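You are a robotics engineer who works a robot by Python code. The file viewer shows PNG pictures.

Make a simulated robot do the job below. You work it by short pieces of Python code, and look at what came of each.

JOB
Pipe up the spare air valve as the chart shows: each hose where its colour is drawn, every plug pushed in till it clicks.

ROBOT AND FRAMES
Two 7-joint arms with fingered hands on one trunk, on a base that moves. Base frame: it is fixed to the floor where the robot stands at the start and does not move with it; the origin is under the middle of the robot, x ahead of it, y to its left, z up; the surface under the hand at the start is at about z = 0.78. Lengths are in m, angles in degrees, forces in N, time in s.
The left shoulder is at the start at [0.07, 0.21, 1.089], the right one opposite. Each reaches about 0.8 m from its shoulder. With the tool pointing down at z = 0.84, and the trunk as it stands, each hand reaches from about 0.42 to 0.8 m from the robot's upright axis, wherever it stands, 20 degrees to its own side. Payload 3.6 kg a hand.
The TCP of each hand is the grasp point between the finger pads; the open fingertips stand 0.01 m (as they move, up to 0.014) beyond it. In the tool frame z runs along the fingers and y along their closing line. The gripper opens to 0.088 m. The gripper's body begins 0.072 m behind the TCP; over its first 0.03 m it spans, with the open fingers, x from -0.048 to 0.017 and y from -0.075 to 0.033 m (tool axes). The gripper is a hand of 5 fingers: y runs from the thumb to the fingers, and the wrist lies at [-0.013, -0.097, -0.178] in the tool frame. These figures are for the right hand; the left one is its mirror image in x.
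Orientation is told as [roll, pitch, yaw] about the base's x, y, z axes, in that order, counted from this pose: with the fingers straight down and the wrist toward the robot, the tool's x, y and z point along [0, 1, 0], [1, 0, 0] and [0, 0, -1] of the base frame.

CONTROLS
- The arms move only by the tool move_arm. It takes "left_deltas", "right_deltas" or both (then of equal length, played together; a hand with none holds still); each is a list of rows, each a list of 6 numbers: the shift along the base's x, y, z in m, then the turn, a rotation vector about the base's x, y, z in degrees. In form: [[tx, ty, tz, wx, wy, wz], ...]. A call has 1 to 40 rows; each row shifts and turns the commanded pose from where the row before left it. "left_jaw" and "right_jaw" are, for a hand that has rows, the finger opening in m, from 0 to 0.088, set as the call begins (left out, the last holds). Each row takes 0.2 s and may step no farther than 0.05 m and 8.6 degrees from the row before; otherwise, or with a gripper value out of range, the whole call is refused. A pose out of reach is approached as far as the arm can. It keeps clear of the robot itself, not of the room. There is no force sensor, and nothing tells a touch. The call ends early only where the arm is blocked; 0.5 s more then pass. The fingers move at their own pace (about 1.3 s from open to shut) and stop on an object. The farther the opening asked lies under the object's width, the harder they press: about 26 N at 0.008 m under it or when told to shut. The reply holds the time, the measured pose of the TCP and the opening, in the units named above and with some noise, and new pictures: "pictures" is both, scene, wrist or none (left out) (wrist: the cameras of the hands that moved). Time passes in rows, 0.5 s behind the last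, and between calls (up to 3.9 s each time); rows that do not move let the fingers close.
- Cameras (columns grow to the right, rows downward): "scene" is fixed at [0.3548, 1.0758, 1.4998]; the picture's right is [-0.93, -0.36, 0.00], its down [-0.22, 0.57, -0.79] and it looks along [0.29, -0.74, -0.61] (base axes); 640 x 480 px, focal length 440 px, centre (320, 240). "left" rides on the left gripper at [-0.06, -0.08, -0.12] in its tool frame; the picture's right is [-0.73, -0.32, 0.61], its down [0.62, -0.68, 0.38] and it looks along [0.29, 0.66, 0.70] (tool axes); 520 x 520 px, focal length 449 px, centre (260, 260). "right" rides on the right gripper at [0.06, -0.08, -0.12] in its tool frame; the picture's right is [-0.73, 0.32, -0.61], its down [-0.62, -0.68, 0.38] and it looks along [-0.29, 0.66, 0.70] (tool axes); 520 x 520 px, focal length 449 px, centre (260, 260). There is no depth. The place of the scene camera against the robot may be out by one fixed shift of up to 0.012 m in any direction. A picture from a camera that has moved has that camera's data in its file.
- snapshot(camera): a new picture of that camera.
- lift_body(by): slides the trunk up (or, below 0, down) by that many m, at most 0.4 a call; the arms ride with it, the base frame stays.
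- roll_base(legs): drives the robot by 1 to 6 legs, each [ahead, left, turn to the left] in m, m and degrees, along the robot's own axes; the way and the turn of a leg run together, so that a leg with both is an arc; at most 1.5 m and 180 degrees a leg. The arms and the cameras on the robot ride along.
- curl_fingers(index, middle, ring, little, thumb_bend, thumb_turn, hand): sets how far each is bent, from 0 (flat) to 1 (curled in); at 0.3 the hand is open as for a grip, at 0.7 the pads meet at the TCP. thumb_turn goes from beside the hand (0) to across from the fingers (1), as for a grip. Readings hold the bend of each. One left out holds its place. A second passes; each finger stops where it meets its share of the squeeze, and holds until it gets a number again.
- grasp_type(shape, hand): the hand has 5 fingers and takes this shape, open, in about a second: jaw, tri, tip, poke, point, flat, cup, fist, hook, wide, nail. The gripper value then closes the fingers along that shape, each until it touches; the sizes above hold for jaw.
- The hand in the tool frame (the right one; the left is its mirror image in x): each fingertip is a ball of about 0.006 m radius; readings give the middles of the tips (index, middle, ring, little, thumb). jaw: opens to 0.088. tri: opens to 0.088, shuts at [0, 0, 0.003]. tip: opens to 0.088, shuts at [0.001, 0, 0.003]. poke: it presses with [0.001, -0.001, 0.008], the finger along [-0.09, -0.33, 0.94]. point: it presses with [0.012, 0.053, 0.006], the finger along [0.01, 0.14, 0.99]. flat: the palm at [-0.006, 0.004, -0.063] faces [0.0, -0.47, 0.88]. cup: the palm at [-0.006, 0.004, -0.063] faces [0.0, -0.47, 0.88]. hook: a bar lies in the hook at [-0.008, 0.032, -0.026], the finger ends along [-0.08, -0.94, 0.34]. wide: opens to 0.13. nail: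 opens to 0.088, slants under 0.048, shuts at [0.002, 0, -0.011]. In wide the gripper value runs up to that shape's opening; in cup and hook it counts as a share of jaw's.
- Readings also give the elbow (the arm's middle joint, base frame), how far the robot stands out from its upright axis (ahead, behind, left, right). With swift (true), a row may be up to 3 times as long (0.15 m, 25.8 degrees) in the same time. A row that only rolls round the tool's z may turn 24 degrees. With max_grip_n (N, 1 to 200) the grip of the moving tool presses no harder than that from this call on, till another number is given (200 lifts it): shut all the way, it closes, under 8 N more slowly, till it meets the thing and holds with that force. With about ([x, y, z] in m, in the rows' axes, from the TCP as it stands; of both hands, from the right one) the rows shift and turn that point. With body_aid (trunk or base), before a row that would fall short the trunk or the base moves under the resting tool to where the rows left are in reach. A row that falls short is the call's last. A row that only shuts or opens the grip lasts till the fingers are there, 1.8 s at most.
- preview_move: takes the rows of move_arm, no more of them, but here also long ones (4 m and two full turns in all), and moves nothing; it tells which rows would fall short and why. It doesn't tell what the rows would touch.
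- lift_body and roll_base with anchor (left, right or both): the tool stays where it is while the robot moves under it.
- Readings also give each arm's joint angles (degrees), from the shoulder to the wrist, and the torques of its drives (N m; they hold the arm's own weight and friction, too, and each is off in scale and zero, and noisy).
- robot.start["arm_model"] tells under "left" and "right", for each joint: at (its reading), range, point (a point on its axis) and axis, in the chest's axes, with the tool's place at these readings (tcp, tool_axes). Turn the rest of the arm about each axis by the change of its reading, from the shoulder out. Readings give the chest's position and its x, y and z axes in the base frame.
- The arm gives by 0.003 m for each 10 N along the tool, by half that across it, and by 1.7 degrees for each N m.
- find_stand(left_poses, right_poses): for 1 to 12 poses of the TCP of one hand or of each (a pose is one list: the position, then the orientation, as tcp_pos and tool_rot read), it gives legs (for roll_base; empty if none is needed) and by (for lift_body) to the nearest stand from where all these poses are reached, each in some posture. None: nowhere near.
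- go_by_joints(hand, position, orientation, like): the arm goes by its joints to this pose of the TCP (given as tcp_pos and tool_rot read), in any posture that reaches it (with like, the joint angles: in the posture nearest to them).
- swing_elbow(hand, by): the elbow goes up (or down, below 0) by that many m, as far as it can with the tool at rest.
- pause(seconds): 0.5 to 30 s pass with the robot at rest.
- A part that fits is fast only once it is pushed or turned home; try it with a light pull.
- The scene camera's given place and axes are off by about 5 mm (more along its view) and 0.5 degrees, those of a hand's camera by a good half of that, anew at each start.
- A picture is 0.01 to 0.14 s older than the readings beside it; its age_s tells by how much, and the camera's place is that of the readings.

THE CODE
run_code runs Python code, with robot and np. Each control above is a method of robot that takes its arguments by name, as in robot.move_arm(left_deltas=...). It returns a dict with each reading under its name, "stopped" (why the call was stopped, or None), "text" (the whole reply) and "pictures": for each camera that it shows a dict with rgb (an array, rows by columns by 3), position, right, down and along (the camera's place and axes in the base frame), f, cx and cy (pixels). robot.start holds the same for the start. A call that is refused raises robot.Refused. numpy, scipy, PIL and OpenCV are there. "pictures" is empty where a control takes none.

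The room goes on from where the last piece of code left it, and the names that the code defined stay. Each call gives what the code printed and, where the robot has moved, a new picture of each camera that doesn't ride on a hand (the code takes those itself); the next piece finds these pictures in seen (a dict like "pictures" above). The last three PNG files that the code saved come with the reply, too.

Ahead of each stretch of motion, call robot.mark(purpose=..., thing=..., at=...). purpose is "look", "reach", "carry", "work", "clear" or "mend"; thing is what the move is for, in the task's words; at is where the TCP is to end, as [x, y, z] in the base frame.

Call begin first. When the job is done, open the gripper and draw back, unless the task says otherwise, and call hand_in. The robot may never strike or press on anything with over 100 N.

Request:
begin()

```text
The code runs in /workdir/runs/start0.
time_s: 0.0
left_tcp_pos: [0.4919, 0.2936, 1.1572]
left_tool_rot: [0.0, 0.1, 0.0]
left_finger_gap: 0.0875
left_shape: jaw
left_bend: [0.3, 0.3, 0.3, 0.3, 0.3, 0.97]
left_fingertips: [[-0.005, 0.0489, 0.0018], [0.0085, 0.05, 0.0028], [0.0227, 0.0504, -0.0006], [0.0362, 0.0477, -0.0165], [0.0, -0.0501, 0.0008]]
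left_joint angles: [146.2, 61.3, -114.1, 103.4, 97.2, -81.0, 39.6]
left_joint torques: [9.45, -6.37, 5.07, -2.09, -0.35, 0.35, -0.05]
left_elbow: [0.1766, 0.4683, 1.2247]
right_tcp_pos: [0.5516, -0.1354, 1.1336]
right_tool_rot: [0.0, 0.1, -0.1]
right_finger_gap: 0.0877
right_shape: jaw
right_bend: [0.3, 0.3, 0.3, 0.3, 0.3, 0.97]
right_fingertips: [[0.005, 0.0488, 0.0024], [-0.0092, 0.0499, 0.0033], [-0.0231, 0.0495, 0.0001], [-0.0359, 0.0478, -0.0161], [0.0001, -0.0495, 0.0012]]
right_joint angles: [126.6, 37.7, -98.9, 95.2, 88.8, -80.9, 57.6]
right_joint torques: [11.88, -1.26, 4.86, -2.85, -0.49, 0.35, 0.02]
right_elbow: [0.2786, -0.3762, 1.2394]
trunk travel left (down, up): [-0.625, 0.315]
robot x, y, heading: [-0.0045, -0.0021, 0.3]
stands out: [0.616, 0.267, 0.54, 0.444]
chest position: [0.0024, 0.0004, 1.0891]
chest axes: [[1.0, 0.0, -0.0026], [0.0, 1.0, -0.0006], [0.0026, 0.0006, 1.0]]
at 0 s; pictures: scene
```

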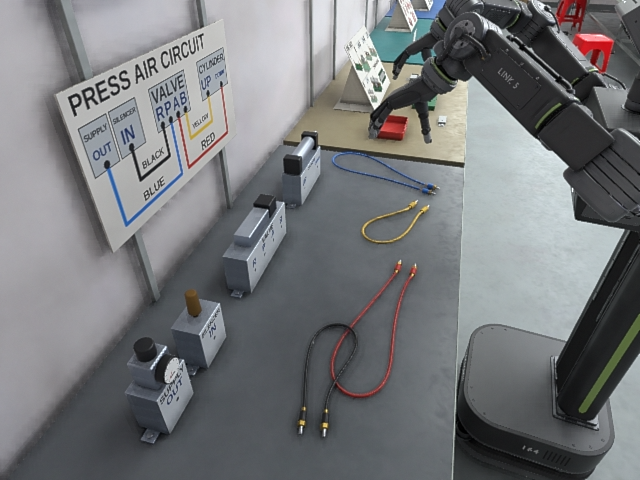

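```python
import numpy as np, cv2, json
from PIL import Image
print(robot.start.keys())
print(robot.start['arm_model'])
pics={}
for c in ['scene','left','right']:
    r=robot.snapshot(camera=c)
    p=r['pictures'][c]; pics[c]=p
    print(c,{k:v for k,v in p.items() if k!='rgb'})
    im=Image.fromarray(p['rgb'])
    im.resize((im.width*2,im.height*2),Image.LANCZOS).save(f'{c}0.png')
print(r['text'])
```

```text
dict_keys(['stopped', 'text', 'time_s', 'left_tcp_pos', 'left_tool_rot', 'left_finger_gap', 'left_shape', 'left_bend', 'left_fingertips', 'left_joint angles', 'left_joint torques', 'left_elbow', 'right_tcp_pos', 'right_tool_rot', 'right_finger_gap', 'right_shape', 'right_bend', 'right_fingertips', 'right_joint angles', 'right_joint torques', 'right_elbow', 'trunk travel left (down, up)', 'robot x, y, heading', 'stands out', 'chest position', 'chest axes', 'pictures', 'arm_model'])
{'left': {'at': [146.19, 61.31, -114.11, 103.38, 97.21, -80.97, 39.59], 'range': [[-66.0, 170.0], [-23.0, 147.0], [-147.0, 147.0], [2.0, 144.0], [-164.0, 164.0], [-81.0, 81.0], [-172.0, 172.0]], 'point': [[0.0672, 0.1418, 0.0004], [0.0672, 0.2097, 0.0004], [0.0917, 0.2904, 0.0373], [0.1716, 0.466, 0.136], [0.2498, 0.4292, 0.1815], [0.3886, 0.3045, 0.2479], [0.4219, 0.3045, 0.2041]], 'axis': [[0.0, -1.0, -0.0006], [-0.8323, -0.0003, 0.5543], [-0.2661, -0.877, -0.4001], [0.5611, 0.1965, -0.8041], [-0.7009, 0.6295, -0.3353], [-0.5072, -0.7705, -0.3861], [-0.6052, -0.0006, 0.7961]], 'slides': [False, False, False, False, False, False, False], 'tcp': [0.4862, 0.292, 0.0705], 'tool_axes': [[-0.0002, 1.0, 0.0006], [1.0, 0.0002, 0.0042], [0.0042, 0.0006, -1.0]]}, 'right': {'at': [126.64, 37.74, -98.92, 95.21, 88.79, -80.91, 57.63], 'range': [[-66.0, 170.0], [-23.0, 147.0], [-147.0, 147.0], [2.0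, 144.0], [-164.0, 164.0], [-81.0, 81.0], [-172.0, 172.0]], 'point': [[0.0672, -0.143, 0.0002], [0.0672, -0.2109, 0.0002], [0.1255, -0.2672, 0.0438], [0.2783, -0.376, 0.1523], [0.3463, -0.314, 0.1848], [0.4488, -0.149, 0.2233], [0.482, -0.149, 0.1795]], 'axis': [[0.0, -1.0, -0.0006], [0.5989, 0.0004, -0.8008], [0.6333, -0.6124, 0.4732], [-0.5156, 0.1222, 0.8481], [0.5173, 0.8335, 0.1944], [0.672, -0.5362, 0.5108], [0.605, -0.0002, -0.7962]], 'slides': [False, False, False, False, False, False, False], 'tcp': [0.5464, -0.1364, 0.0458], 'tool_axes': [[0.0009, 1.0, 0.0004], [1.0, -0.0009, 0.004], [0.004, 0.0004, -1.0]]}}
scene {'position': array([0.3548, 1.0758, 1.4998]), 'right': array([-0.9319, -0.3628,  0.    ]), 'down': array([-0.2206,  0.5666, -0.7939]), 'along': array([ 0.2881, -0.7398, -0.608 ]), 'f': 439.5, 'cx': 320.0, 'cy': 240.0, 'age_s': 0.049}
left {'position': array([0.4122, 0.2343, 1.2771]), 'right': array([-0.3235, -0.7265, -0.6062]), 'down': array([-0.6816,  0.6233, -0.3834]), 'along': array([ 0.6564,  0.2891, -0.6967]), 'f': 448.9, 'cx': 260.0, 'cy': 260.0, 'age_s': 0.048}
right {'position': array([ 0.4724, -0.0763,  1.2525]), 'right': array([ 0.3216, -0.7257,  0.6082]), 'down': array([-0.6828, -0.6228, -0.382 ]), 'along': array([ 0.656 , -0.2924, -0.6958]), 'f': 448.9, 'cx': 260.0, 'cy': 260.0, 'age_s': 0.033}
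taken
at 0 s; pictures: scene0.png, left0.png, right0.png
```

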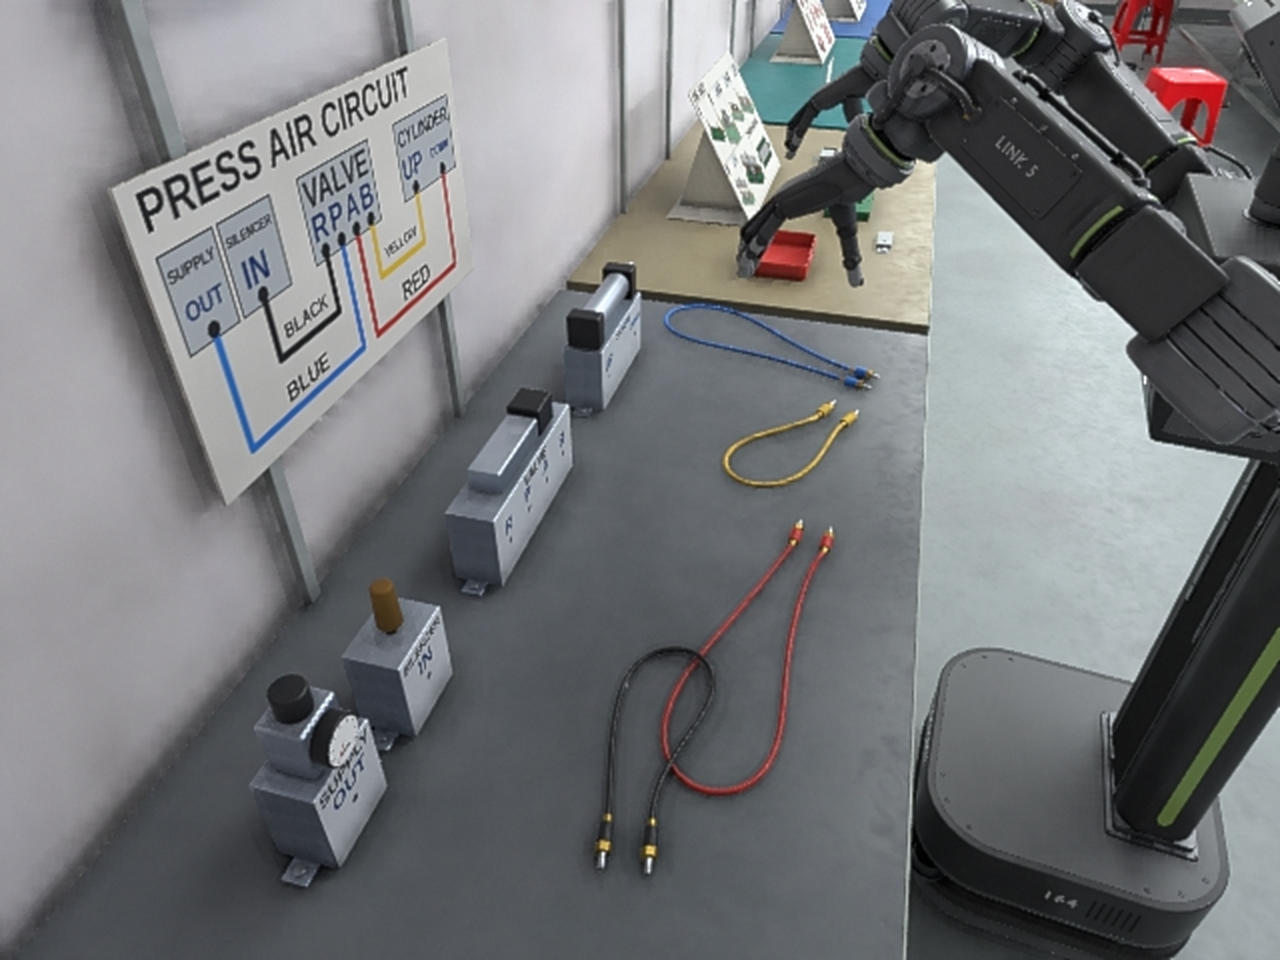

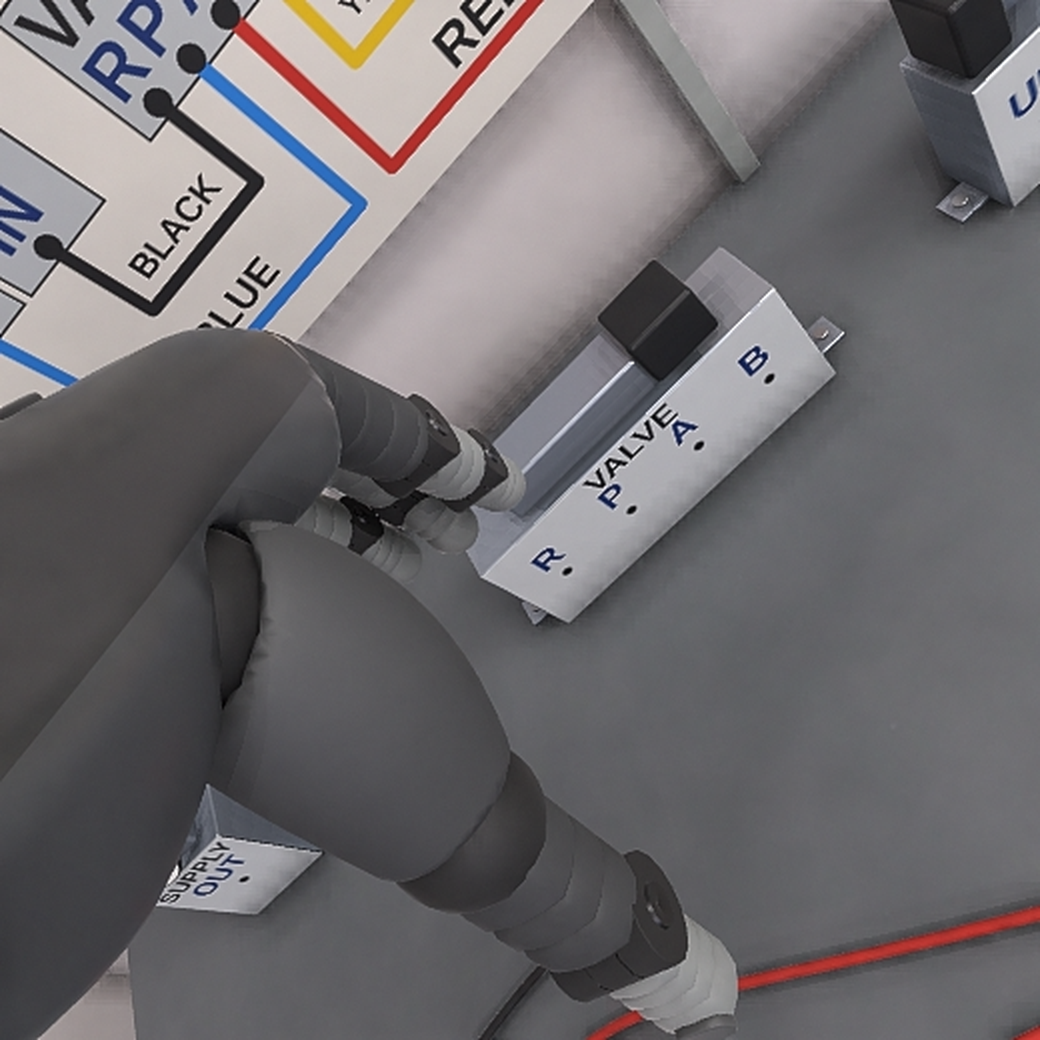

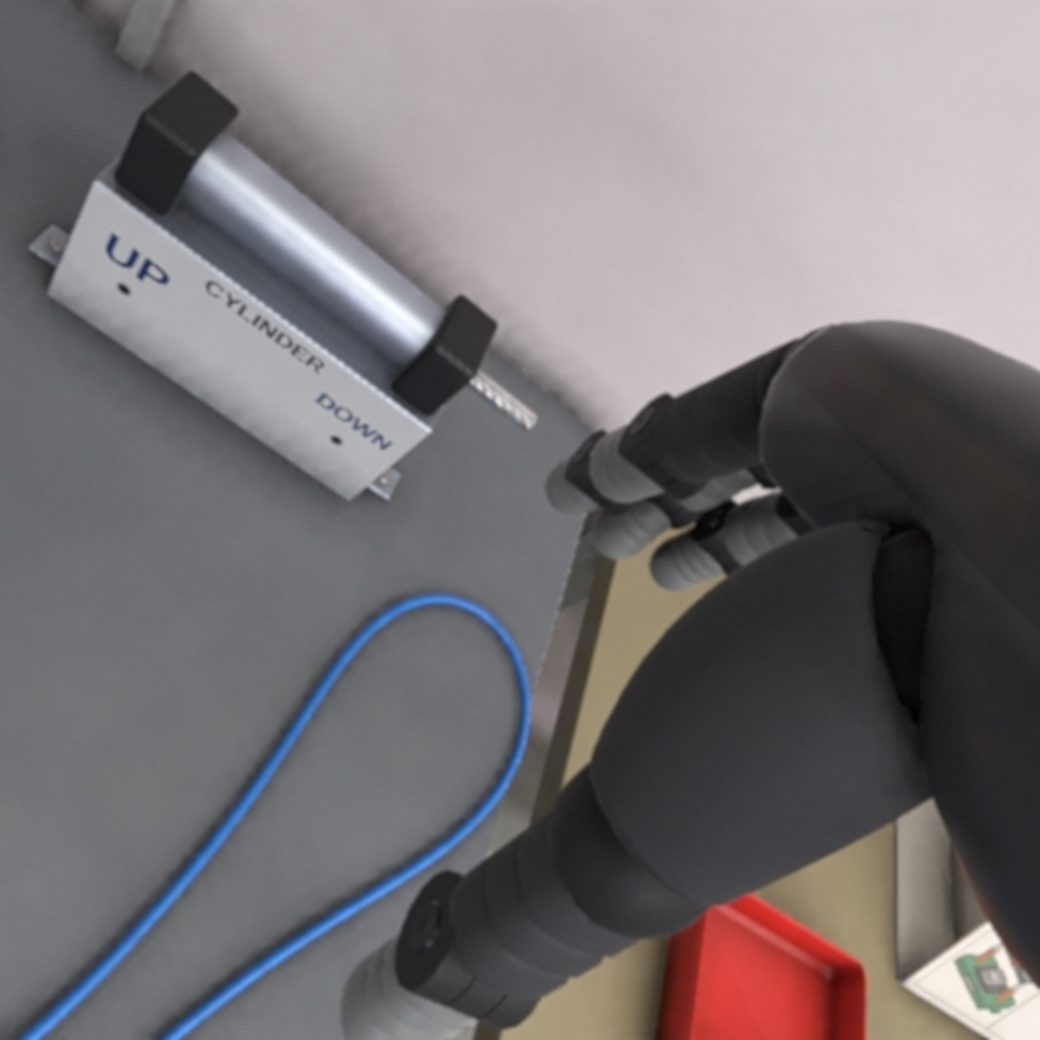

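```python
from scipy.spatial.transform import Rotation as Rot
def avgshot(c,n=6):
    ps=[robot.snapshot(camera=c)['pictures'][c] for i in range(n)]
    p=dict(ps[-1]); p['rgb']=np.mean([q['rgb'].astype(float) for q in ps],0).round().astype(np.uint8)
    for k in ['position','right','down','along']:
        p[k]=np.mean([q[k] for q in ps],0)
    return p
def crop(p,x0,y0,x1,y1,s,name,grid=10,gamma=1.0,marks=None):
    rgb=p['rgb'] if isinstance(p,dict) else p
    if gamma!=1: rgb=(255*(rgb/255.)**gamma).astype(np.uint8)
    im=Image.fromarray(rgb).crop((x0,y0,x1,y1)).resize(((x1-x0)*s,(y1-y0)*s),Image.BICUBIC)
    a=np.array(im).copy()
    if grid:
        for x in range((x0//grid+1)*grid,x1,grid):
            X=int((x-x0+0.5)*s); cv2.line(a,(X,0),(X,8),(255,255,0),1); cv2.putText(a,str(x),(X-12,20),0,0.4,(255,255,0),1)
        for y in range((y0//grid+1)*grid,y1,grid):
            Y=int((y-y0+0.5)*s); cv2.line(a,(0,Y),(8,Y),(255,255,0),1); cv2.putText(a,str(y),(10,Y+4),0,0.4,(255,255,0),1)
    if marks is not None:
        for m in marks:
            cv2.drawMarker(a,(int((m[0]-x0+0.5)*s),int((m[1]-y0+0.5)*s)),(0,255,0),cv2.MARKER_CROSS,10,1)
    if name: Image.fromarray(a).save(name)
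    return a
def ray(p,u,v):
    d=p['along']+p['right']*(u+0.5-p['cx'])/p['f']+p['down']*(v+0.5-p['cy'])/p['f']
    return np.array(p['position']),d/np.linalg.norm(d)
def onz(p,u,v,z):
    o,d=ray(p,u,v); return o+d*(z-o[2])/d[2]
def proj(p,X):
    d=np.array(X)-p['position']; z=d@p['along']
    return np.array([p['cx']+p['f']*(d@p['right'])/z-0.5,p['cy']+p['f']*(d@p['down'])/z-0.5])
def tri(rs):
    A=np.zeros((3,3));b=np.zeros(3)
    for o,d in rs:
        M=np.eye(3)-np.outer(d,d);A+=M;b+=M@o
    X=np.linalg.solve(A,b)
    return X,[np.linalg.norm(np.cross(X-o,d)) for o,d in rs]
S0=avgshot('scene',10);L0=avgshot('left',10);R0=avgshot('right',10)
crop(S0,280,390,350,450,14,'a.png')
crop(S0,380,170,450,285,9,'b.png')
crop(S0,210,120,340,310,6,'c.png')
```

```text
at 0 s; pictures: a.png, b.png, c.png
```

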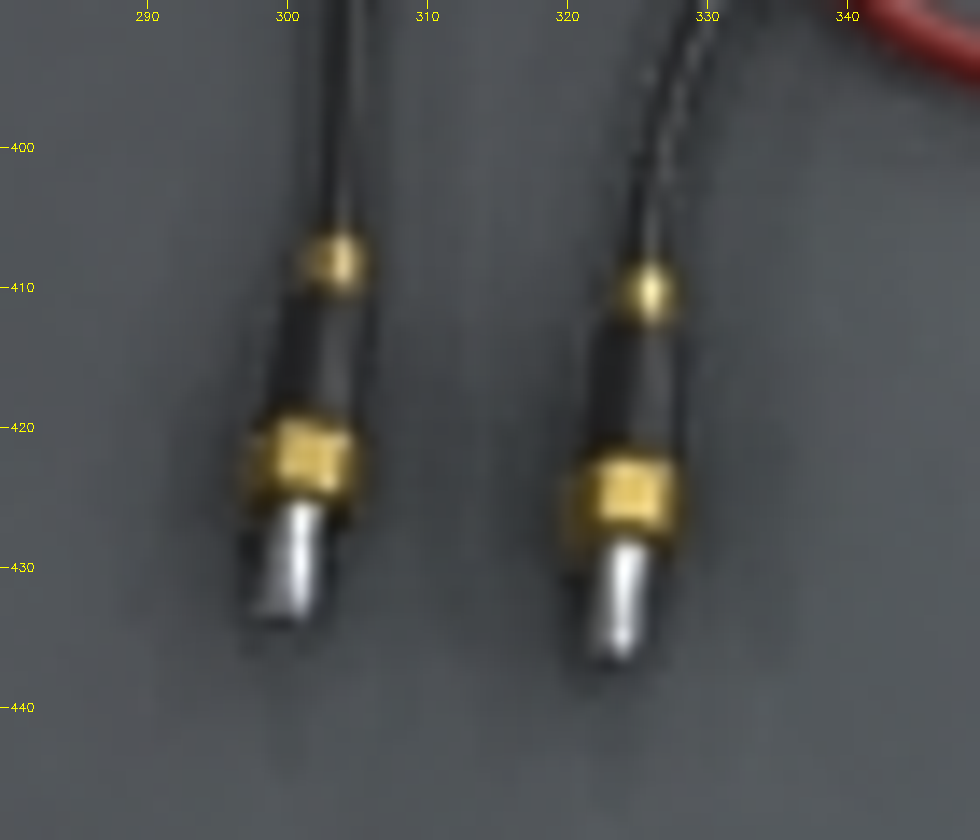

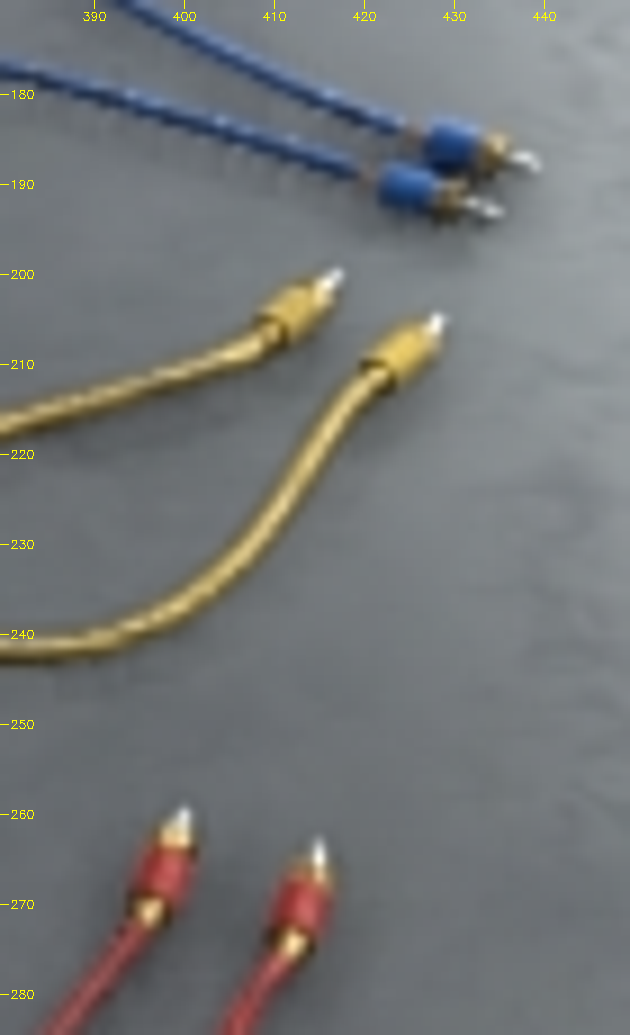

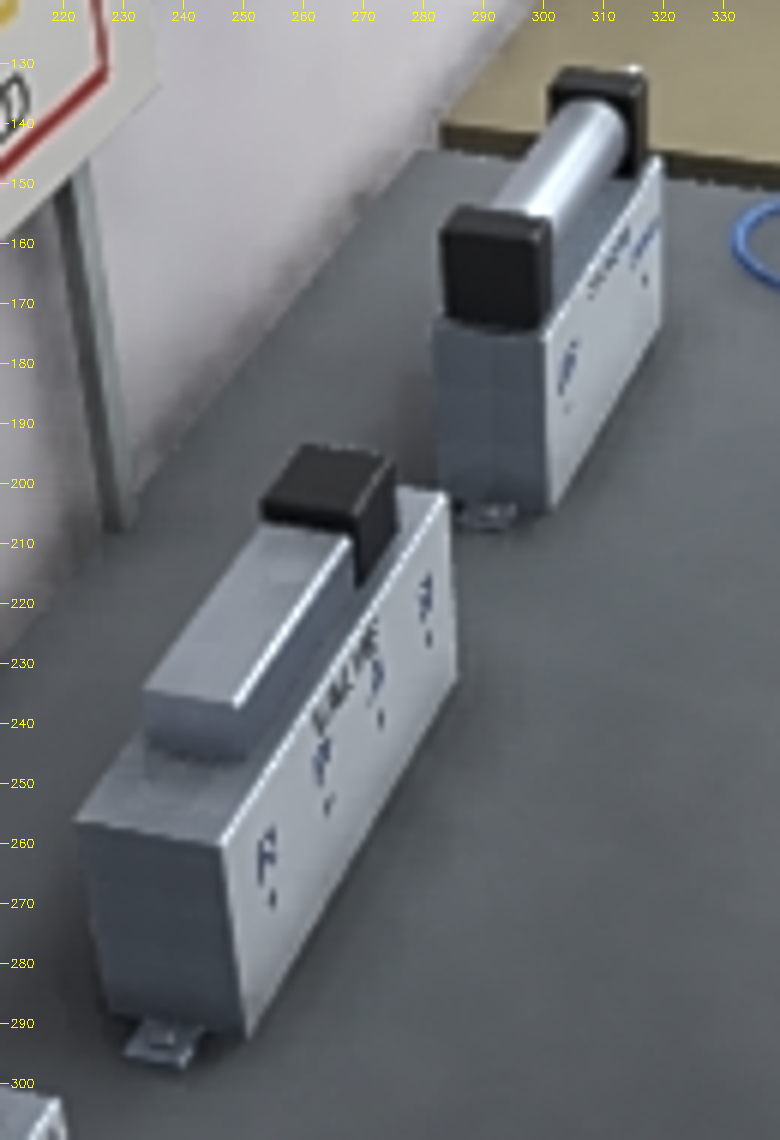

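```python
def darkc(p,u,v,r=4):
    g=p['rgb'].astype(float).mean(2); u=int(round(u));v=int(round(v))
    w=g[v-r:v+r+1,u-r:u+r+1]; bg=np.median(w); d=np.clip(bg-w-0.25*(bg-w.min()),0,None)
    yy,xx=np.mgrid[v-r:v+r+1,u-r:u+r+1]
    return (d*xx).sum()/d.sum(),(d*yy).sum()/d.sum()
obs={'R':[(S0,255,269),(L0,283.5,285)],'P':[(S0,264.5,254),(L0,315,255)],'A':[(S0,273,239.5),(L0,349,222)],'B':[(S0,281,226),(L0,384.5,189)],
'UP':[(S0,304,187.5),(R0,62,144)],'DOWN':[(S0,317,166),(R0,168,220)],'OUT':[(S0,177,399),(L0,122,439)]}
ports={}
for k,o in obs.items():
    uv=[darkc(p,u,v,2 if p is S0 else 4) for p,u,v in o]
    X,e=tri([ray(p[0],*q) for p,q in zip(o,uv)]); ports[k]=X
    print(k,np.round(uv,1).tolist(),X.round(4),np.round(e,4))
# corners for table height
for o in [[(S0,250.7,292),(L0,284.5,310.5)],[(S0,285.7,232.5),(L0,417,186)],[(S0,301.5,204.5),(R0,24,146)],[(S0,320,173),(R0,175,250)],[(S0,246.5,260),(L0,241,288.5)],[(S0,283.5,201.5),(L0,386.5,145)]]:
    print(tri([ray(*q) for q in o]))
def topview(p,z,x0=0.25,x1=1.05,y0=-0.55,y1=0.85,s=1000,name='top.png',marks=None):
    ys=np.arange(y1,y0,-1/s); xs=np.arange(x1,x0,-1/s)
    Y,X=np.meshgrid(ys,xs)
    D=np.stack([X,Y,np.full_like(X,z)],-1)-p['position']
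    zz=D@p['along']
    U=p['cx']+p['f']*(D@p['right'])/zz-0.5; V=p['cy']+p['f']*(D@p['down'])/zz-0.5
    U[zz<=0]=-10
    a=cv2.remap(p['rgb'],U.astype(np.float32),V.astype(np.float32),cv2.INTER_CUBIC)
    st=0.1 if (y1-y0)>0.4 else 0.01
    for y in np.arange(np.ceil(y0/st)*st,y1,st):
        c=int((y1-y)*s); cv2.line(a,(c,0),(c,10),(255,255,0),1); cv2.putText(a,f'{y:.2f}',(c-15,22),0,0.4,(255,255,0),1)
    for x in np.arange(np.ceil(x0/st)*st,x1,st):
        c=int((x1-x)*s); cv2.line(a,(0,c),(10,c),(255,255,0),1); cv2.putText(a,f'{x:.2f}',(12,c+4),0,0.4,(255,255,0),1)
    if marks is not None:
        for m in marks: cv2.drawMarker(a,(int((y1-m[1])*s),int((x1-m[0])*s)),(0,255,0),cv2.MARKER_CROSS,12,1)
    if name: Image.fromarray(a).save(name)
    return a
topview(S0,0.785,marks=list(ports.values()))
crop(S0,110,280,240,450,6,'c.png')
```

```text
R [[254.8, 269.1], [283.2, 285.2]] [0.7775 0.4088 0.8195] [0.0005 0.0005]
P [[264.1, 253.8], [315.4, 254.5]] [0.7839 0.3488 0.8183] [0.0008 0.0008]
A [[273.0, 239.4], [349.0, 222.4]] [0.7894 0.2885 0.8183] [0.0009 0.0009]
B [[281.0, 226.1], [384.3, 188.8]] [0.7953 0.2282 0.8182] [0.0008 0.0008]
UP [[304.2, 187.6], [61.5, 144.1]] [0.8179 0.0183 0.816 ] [0.0018 0.0018]
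DOWN [[316.6, 165.8], [167.7, 219.7]] [ 0.8335 -0.1256  0.815 ] [0.0008 0.0008]
OUT [[177.2, 398.4], [121.6, 439.2]] [0.7435 0.7583 0.8198] [0.001 0.001]
(array([0.77538633, 0.44133513, 0.77534388]), [np.float64(0.00036292795464979496), np.float64(0.00036292795464991427)])
(array([0.80018666, 0.19412448, 0.77276275]), [np.float64(0.0015168150222171046), np.float64(0.001516815022217173)])
(array([0.81337443, 0.05115813, 0.77573513]), [np.float64(0.0013418221719471131), np.float64(0.0013418221719472224)])
(array([ 0.83649348, -0.16170971,  0.77016164]), [np.float64(0.0020946756444446797), np.float64(0.002094675644444584)])
(array([0.7743921 , 0.44224959, 0.87403618]), [np.float64(7.000232388489063e-05), np.float64(7.000232388508872e-05)])
(array([0.79972472, 0.19471381, 0.87346552]), [np.float64(0.00035460839059434595), np.float64(0.00035460839059432085)])
at 0 s; pictures: top.png, c.png
```

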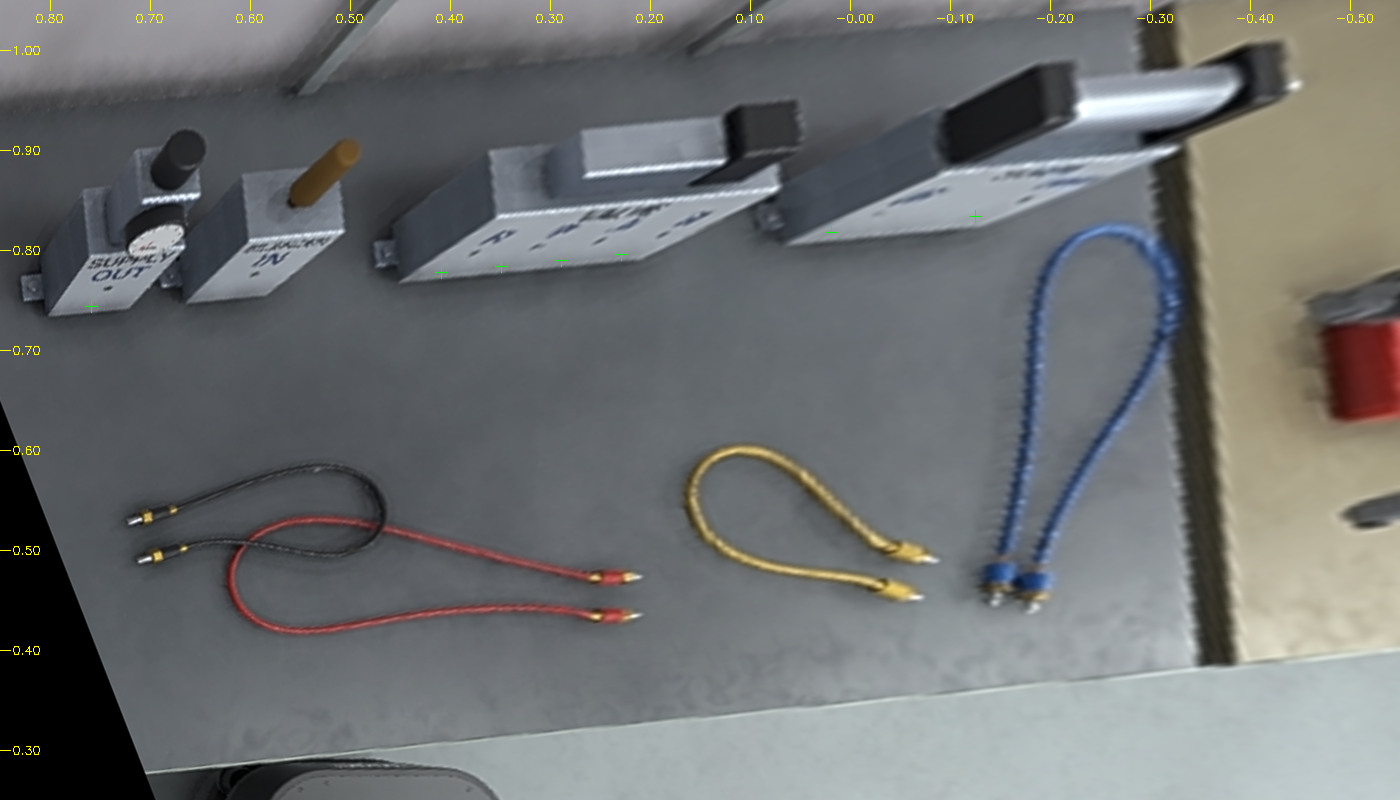

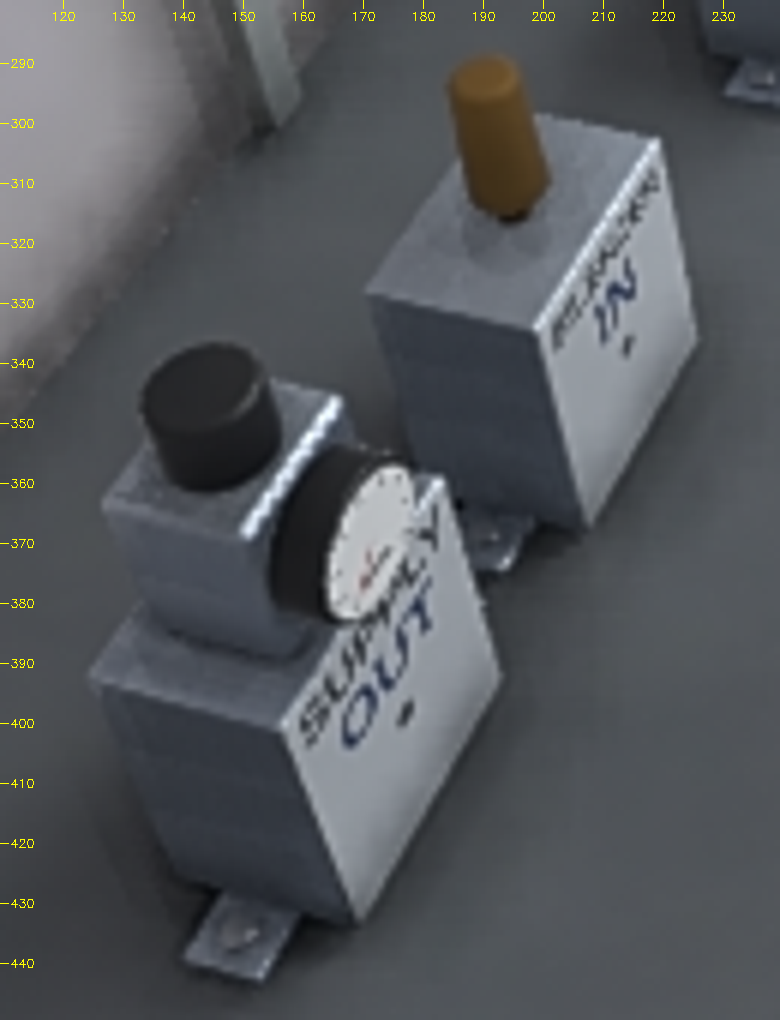

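```python
import time
from scipy.optimize import least_squares
AM=robot.start['arm_model']
R00=np.array([[0,1,0],[1,0,0],[0,0,-1.]]).T
def rpy2R(rpy): return Rot.from_euler('xyz',rpy,degrees=True).as_matrix()@R00
def R2rpy(R): return Rot.from_matrix(R@R00.T).as_euler('xyz',degrees=True)
def rotv(a,t):
    K=np.array([[0,-a[2],a[1]],[a[2],0,-a[0]],[-a[1],a[0],0]]);return np.eye(3)+np.sin(t)*K+(1-np.cos(t))*K@K
def fk(h,q,full=False):
    m=AM[h]; R=np.eye(3); t=np.zeros(3); pts=[];axs=[]
    for i in range(7):
        a=np.array(m['axis'][i]); a=a/np.linalg.norm(a); p=np.array(m['point'][i])
        pts.append(R@p+t); axs.append(R@a)
        Ri=rotv(a,np.radians(q[i]-m['at'][i]))
        t=t+R@(p-Ri@p); R=R@Ri
    P=R@np.array(m['tcp'])+t; RR=R@np.array(m['tool_axes']).T
    return (P,RR,np.array(pts),np.array(axs)) if full else (P,RR)
def ik(h,P,R,q0,it=80,center=0.03):
    rg=np.array(AM[h]['range']); q=np.array(q0,float); mid=rg.mean(1); hw=(rg[:,1]-rg[:,0])/2
    for k in range(it):
        p,r,pts,axs=fk(h,q,True)
        e=np.r_[P-p,0.3*Rot.from_matrix(R@r.T).as_rotvec()]
        J=np.vstack([np.cross(axs,p-pts).T,0.3*axs.T])
        Ji=J.T@np.linalg.inv(J@J.T+1e-4*np.eye(6))
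        u=(q-mid)/hw
        dq=Ji@e+(np.eye(7)-Ji@J)@(-center*8*u**5)*(k<it-10)
        n=np.abs(dq).max()
        if n>0.25: dq*=0.25/n
        q=np.clip(q+np.degrees(dq),rg[:,0],rg[:,1])
    p,r=fk(h,q)
    return q,np.linalg.norm(P-p),np.degrees(np.linalg.norm(Rot.from_matrix(R@r.T).as_rotvec()))
def Rz(d): return Rot.from_euler('z',d,degrees=True).as_matrix()
def gripR(h,psi,th,roll=0):
    # plug axis heading psi, fingers tilted th toward the tip, roll about the plug axis
    a=np.array([np.cos(np.radians(psi)),np.sin(np.radians(psi)),0]); dn=np.array([0,0,-1.]); t=np.radians(th)
    z=np.cos(t)*dn+np.sin(t)*a; f=np.cos(t)*a-np.sin(t)*dn
    x=f if h=='right' else -f
    R=np.stack([x,np.cross(z,x),z],1)
    return rotv(a,np.radians(roll))@R
def reach(h,P,R,base,zc,q0=None):
    B=Rz(base[2]); Pc=B.T@(np.array(P)-np.array([base[0],base[1],zc])); Rc=B.T@R
    q,e,er=ik(h,Pc,Rc,AM[h]['at'] if q0 is None else q0)
    el=B@fk(h,q,True)[2][3]+np.array([base[0],base[1],zc])
    return q,e,er,el
np.set_printoptions(precision=4,suppress=True,linewidth=160)
for base in [(0.06,-0.1,5.7),(0.12,-0.1,5.7),(0.16,-0.1,5.7)]:
  print(base)
  q=None
  for nm,P,psi in [('yel',(0.497,-0.06,0.785),-105),('B',ports['B']-[0.017,0,0],5.7),('UP',ports['UP']-[0.017,0,0],5.7),('red',(0.474,0.235,0.785),-90),('A',ports['A']-[0.017,0,0],5.7),('DOWN',ports['DOWN']-[0.017,0,0],5.7)]:
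    q,e,er,el=reach('left',P,gripR('left',psi,30),base,1.089,q)
    print(nm,q.round(0),round(e,4),round(er,1),el.round(2))
for uv in [(458,410),(470,435),(490,325),(462,352),(610,440),(552,357),(555,415),(596,428)]:
    print(uv,[onz(S0,*uv,z).round(3) for z in (0.15,0.25)])
crop(S0,430,280,640,480,5,'a.png',grid=20,gamma=0.6)
crop(R0,230,220,400,520,4,'b.png',grid=20,gamma=0.7)
```

```text
(0.06, -0.1, 5.7)
yel [ 55.  42. -80. 117.  42. -46.  70.] 0.0 0.0 [0.29 0.32 0.95]
B [ 70.   5. -50.  26.   3. -75. 123.] 0.0 0.0 [0.4  0.15 1.  ]
UP [ 76. -23. -52.   2.  -2. -74. 136.] 0.0438 2.7 [0.39 0.   1.04]
red [ 156.  147.   97.    2.  164.  -81. -172.] 0.7447 80.9 [-0.01  0.25  0.84]
A [ 170.  147.  118.    2.  160.  -81. -136.] 0.874 140.5 [0.06 0.26 0.82]
DOWN [ 170.  147.  117.    2.  152.  -81. -172.] 1.0179 171.2 [0.06 0.26 0.82]
(0.12, -0.1, 5.7)
yel [ 50.  46. -80. 129.  33. -50.  78.] 0.0 0.0 [0.33 0.33 0.94]
B [  84.   26. -105.   64.   47.  -81.  151.] 0.0017 0.5 [0.44 0.25 1.05]
UP [  80.  -13. -104.   27.   50.  -81.  149.] 0.0147 4.1 [0.46 0.05 1.03]
red [ 45.  94. -80. 122.  92. -14.  21.] 0.0 0.0 [0.14 0.42 1.09]
A [ 79.  33. -95.  65.  39. -80. 143.] 0.0 0.0 [0.42 0.28 1.04]
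DOWN [ 76. -23. -93.   2.  37. -76. 146.] 0.1665 7.8 [ 0.44 -0.    1.02]
(0.16, -0.1, 5.7)
yel [ 45.  49. -80. 136.  26. -54.  81.] 0.0 0.0 [0.35 0.34 0.94]
B [  91.   30. -116.   79.   51.  -81.  161.] 0.0038 1.1 [0.47 0.28 1.08]
UP [  94.   -7. -130.   54.   76.  -81.  167.] 0.0054 1.5 [0.51 0.08 1.09]
red [ 43. 100. -83. 127.  96.  -9.  15.] 0.0 0.0 [0.16 0.42 1.11]
A [  85.   40. -105.   80.   43.  -81.  152.] 0.0027 0.8 [0.44 0.31 1.06]
DOWN [ 76. -23. -94.  16.  37. -81. 152.] 0.0861 7.1 [ 0.48 -0.    1.02]
(458, 410) [array([0.22 , 0.141, 0.15 ]), array([0.23, 0.21, 0.25])]
(470, 435) [array([0.173, 0.216, 0.15 ]), array([0.187, 0.28 , 0.25 ])]
(490, 325) [array([ 0.149, -0.288,  0.15 ]), array([ 0.164, -0.187,  0.25 ])]
(462, 352) [array([ 0.237, -0.11 ,  0.15 ]), array([ 0.246, -0.022,  0.25 ])]
(610, 440) [array([-0.241,  0.073,  0.15 ]), array([-0.197,  0.147,  0.25 ])]
(552, 357) [array([-0.079, -0.208,  0.15 ]), array([-0.047, -0.113,  0.25 ])]
(555, 415) [array([-0.082,  0.043,  0.15 ]), array([-0.05 ,  0.119,  0.25 ])]
(596, 428) [array([-0.204,  0.044,  0.15 ]), array([-0.163,  0.12 ,  0.25 ])]
at 0 s; pictures: a.png, b.png
```

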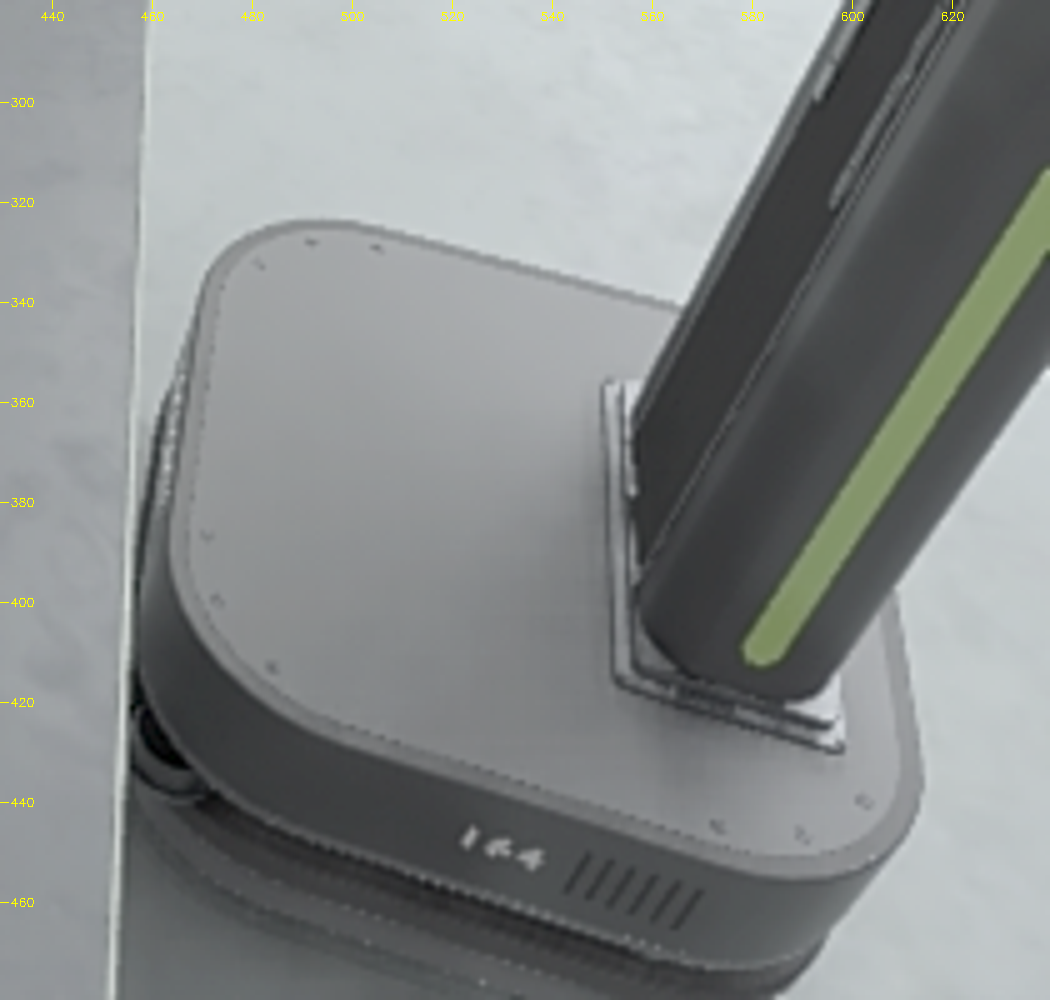

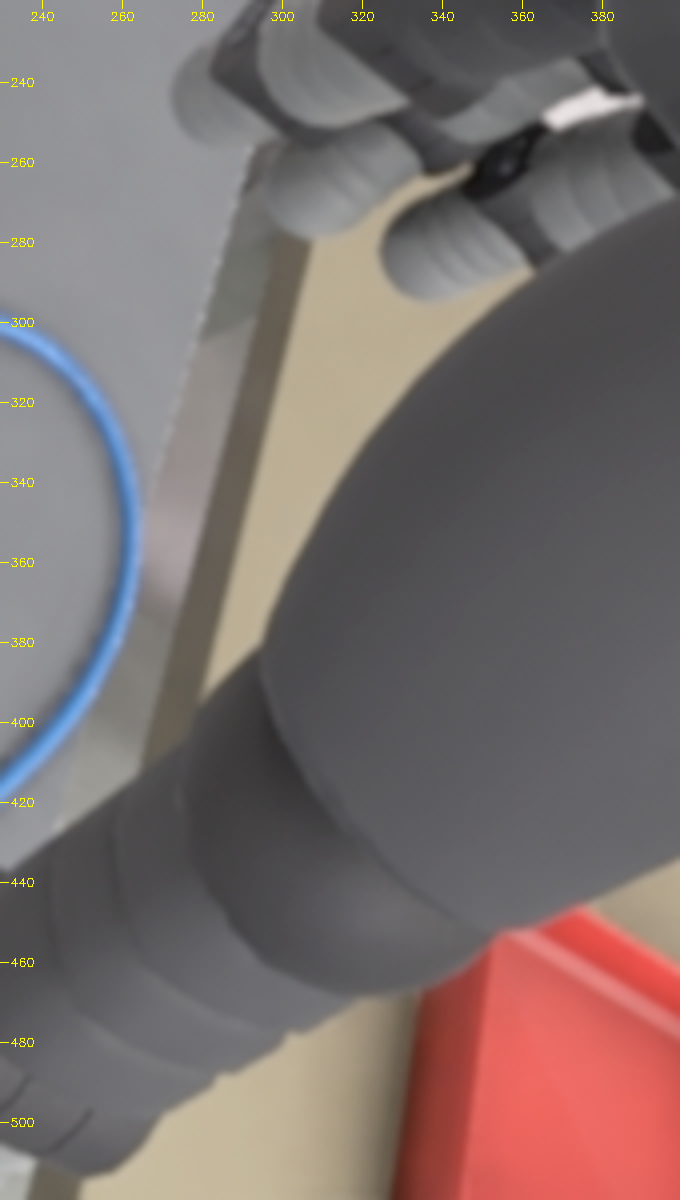

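```python
def ikb(h,P,R,q0,w=0.004):
    rg=np.array(AM[h]['range']); mid=rg.mean(1); hw=(rg[:,1]-rg[:,0])/2
    def res(q):
        p,r=fk(h,q); u=(q-mid)/hw
        return np.r_[P-p,0.3*Rot.from_matrix(R@r.T).as_rotvec(),w*0.1*u**4]
    def jac(q):
        p,r,pts,axs=fk(h,q,True); u=(q-mid)/hw
        J=np.vstack([np.cross(axs,p-pts).T,0.3*axs.T])*(-np.pi/180)
        return np.vstack([J,np.diag(w*0.4*u**3/hw)])
    s=least_squares(res,np.clip(q0,rg[:,0]+1,rg[:,1]-1),jac,bounds=(rg[:,0],rg[:,1]),max_nfev=60,xtol=1e-4,ftol=1e-6)
    q=s.x; e=np.linalg.norm(s.fun[:6]); mg=np.min(np.minimum(q-rg[:,0],rg[:,1]-q))
    return q,e,mg
def reach(h,P,R,base,zc,q0=None):
    B=Rz(base[2]); Pc=B.T@(np.array(P)-np.array([base[0],base[1],zc])); Rc=B.T@R
    q,e,mg=ikb(h,Pc,Rc,np.array([60,40,-80,90,40,-50,100.]) if q0 is None else q0)
    el=B@fk(h,q,True)[2][3]+np.array([base[0],base[1],zc])
    return q,e,mg,el
# bench-aligned: port face at D ahead of the base centre, lateral offset dy (left +), left hand
t0=time.time()
for th,roll in [(30,0),(30,-20),(30,20)]:
  print('th',th,'roll',roll, 'J7 dir',(gripR('left',0,th,roll)@[0,0.605,0.796]).round(2))
  for zc in (1.09,1.2,1.3):
    for D in (0.58,0.64,0.70):
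        row=[]
        for dy in (0.0,0.1,0.2,0.3,0.4,0.5,0.6):
            q,e,mg,el=reach('left',(D-0.017,dy,0.82),gripR('left',0,th,roll),(0,0,0),zc)
            row.append(f'{mg:4.0f}' if e<5e-4 else '   -')
        print(zc,D,' '.join(row))
print(time.time()-t0)
```

```text
th 30 roll 0 J7 dir [ 0.4   0.6  -0.69]
1.09 0.58    -    -    -    -    3   10   21
1.09 0.64    0    -    -    4    7   15   25
1.09 0.7    -    3    6    8   12   19    -
1.2 0.58    -    -    4    -    4   13   28
1.2 0.64    0    -    0    4    5   18   31
1.2 0.7    -    -    4    5   15   20    -
1.3 0.58    -    6    9    4   14   28   26
1.3 0.64    -    7    9   12   23   23    -
1.3 0.7    -    -    -    -    -    -    -
th 30 roll -20 J7 dir [ 0.4   0.33 -0.85]
1.09 0.58    -    -    -    8   12   20   24
1.09 0.64    -    -    2   12   17   21   24
1.09 0.7    7    8   10   16   18   25    -
1.2 0.58    -    -    0    7   14   25   35
1.2 0.64    0    0    6    7   16   27    -
1.2 0.7    -   11    8   14   23    -    -
1.3 0.58    4    1    5   13   25   38    -
1.3 0.64    -   11   13   19   29    -    -
1.3 0.7    -    -    -    -    -    -    -
th 30 roll 20 J7 dir [ 0.4   0.8  -0.44]
1.09 0.58    -    -    -    -    -    0   11
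1.09 0.64    -    -    -    -    0    4   17
1.09 0.7    -    -    0    0    4   11   24
1.2 0.58    -    -    0   12    8    9   22
1.2 0.64    -    -    6    9    5   13   32
1.2 0.7    -    -    -    4   13    -    -
1.3 0.58    -    0    7    6    7   21   17
1.3 0.64    -    -    -   10   20    -    -
1.3 0.7    -    -    -    -    -    -    -
10.125823974609375
at 0 s; pictures: none, as the robot has not moved
```

```python
rs=[robot.snapshot(camera='left') for i in range(6)]
print(rs[0].keys())
for r in rs:
    p=r['pictures']['left']; print(p['position'],p['along'],r.get('left_tcp_pos'),r.get('left_tool_rot'),r.get('time_s'))
print(np.std([r['pictures']['left']['rgb'].astype(float) for r in rs],0).mean())
for h,p in (('left',L0),('right',R0)):
    R=rpy2R(robot.start[h+'_tool_rot']);P=np.array(robot.start[h+'_tcp_pos'])
    print(h,R.T@(p['position']-P),R.T@p['right'],R.T@p['down'],R.T@p['along'])
print(onz(L0,65,480,0.775),onz(L0,72,519,0.775))
e1=onz(S0,464.5,168,0.775);e2=onz(S0,452,479,0.775);print(e1,e2,np.degrees(np.arctan2(e1[0]-e2[0],e2[1]-e1[1])))
import inspect
print([m for m in dir(robot) if not m.startswith('_')])
crop(L0,200,110,440,330,5,'a.png',grid=20)
crop(L0,20,380,180,520,6,'b.png',grid=20)
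```

```text
dict_keys(['stopped', 'text', 'taken', 'pictures'])
[0.4122 0.2343 1.2771] [ 0.6564  0.2891 -0.6967] None None None
[0.4122 0.2343 1.2771] [ 0.6564  0.2891 -0.6967] None None None
[0.4122 0.2343 1.2771] [ 0.6564  0.2891 -0.6967] None None None
[0.4122 0.2343 1.2771] [ 0.6564  0.2891 -0.6967] None None None
[0.4122 0.2343 1.2771] [ 0.6564  0.2891 -0.6967] None None None
[0.4122 0.2343 1.2771] [ 0.6564  0.2891 -0.6967] None None None
3.914089589173574
left [-0.0593 -0.0799 -0.1198] [-0.7265 -0.3224  0.6068] [ 0.6233 -0.6809  0.3846] [0.2891 0.6576 0.6956]
right [ 0.059  -0.0795 -0.1188] [-0.7251  0.3218 -0.6088] [-0.624  -0.681   0.3832] [-0.2913  0.6577  0.6947]
[0.7847 0.9685 0.775 ] [0.7123 0.9536 0.775 ]
[ 0.3798 -0.3647  0.775 ] [0.2761 0.6994 0.775 ] 5.570211044582809
['Refused', 'start']
at 0 s; pictures: a.png, b.png
```

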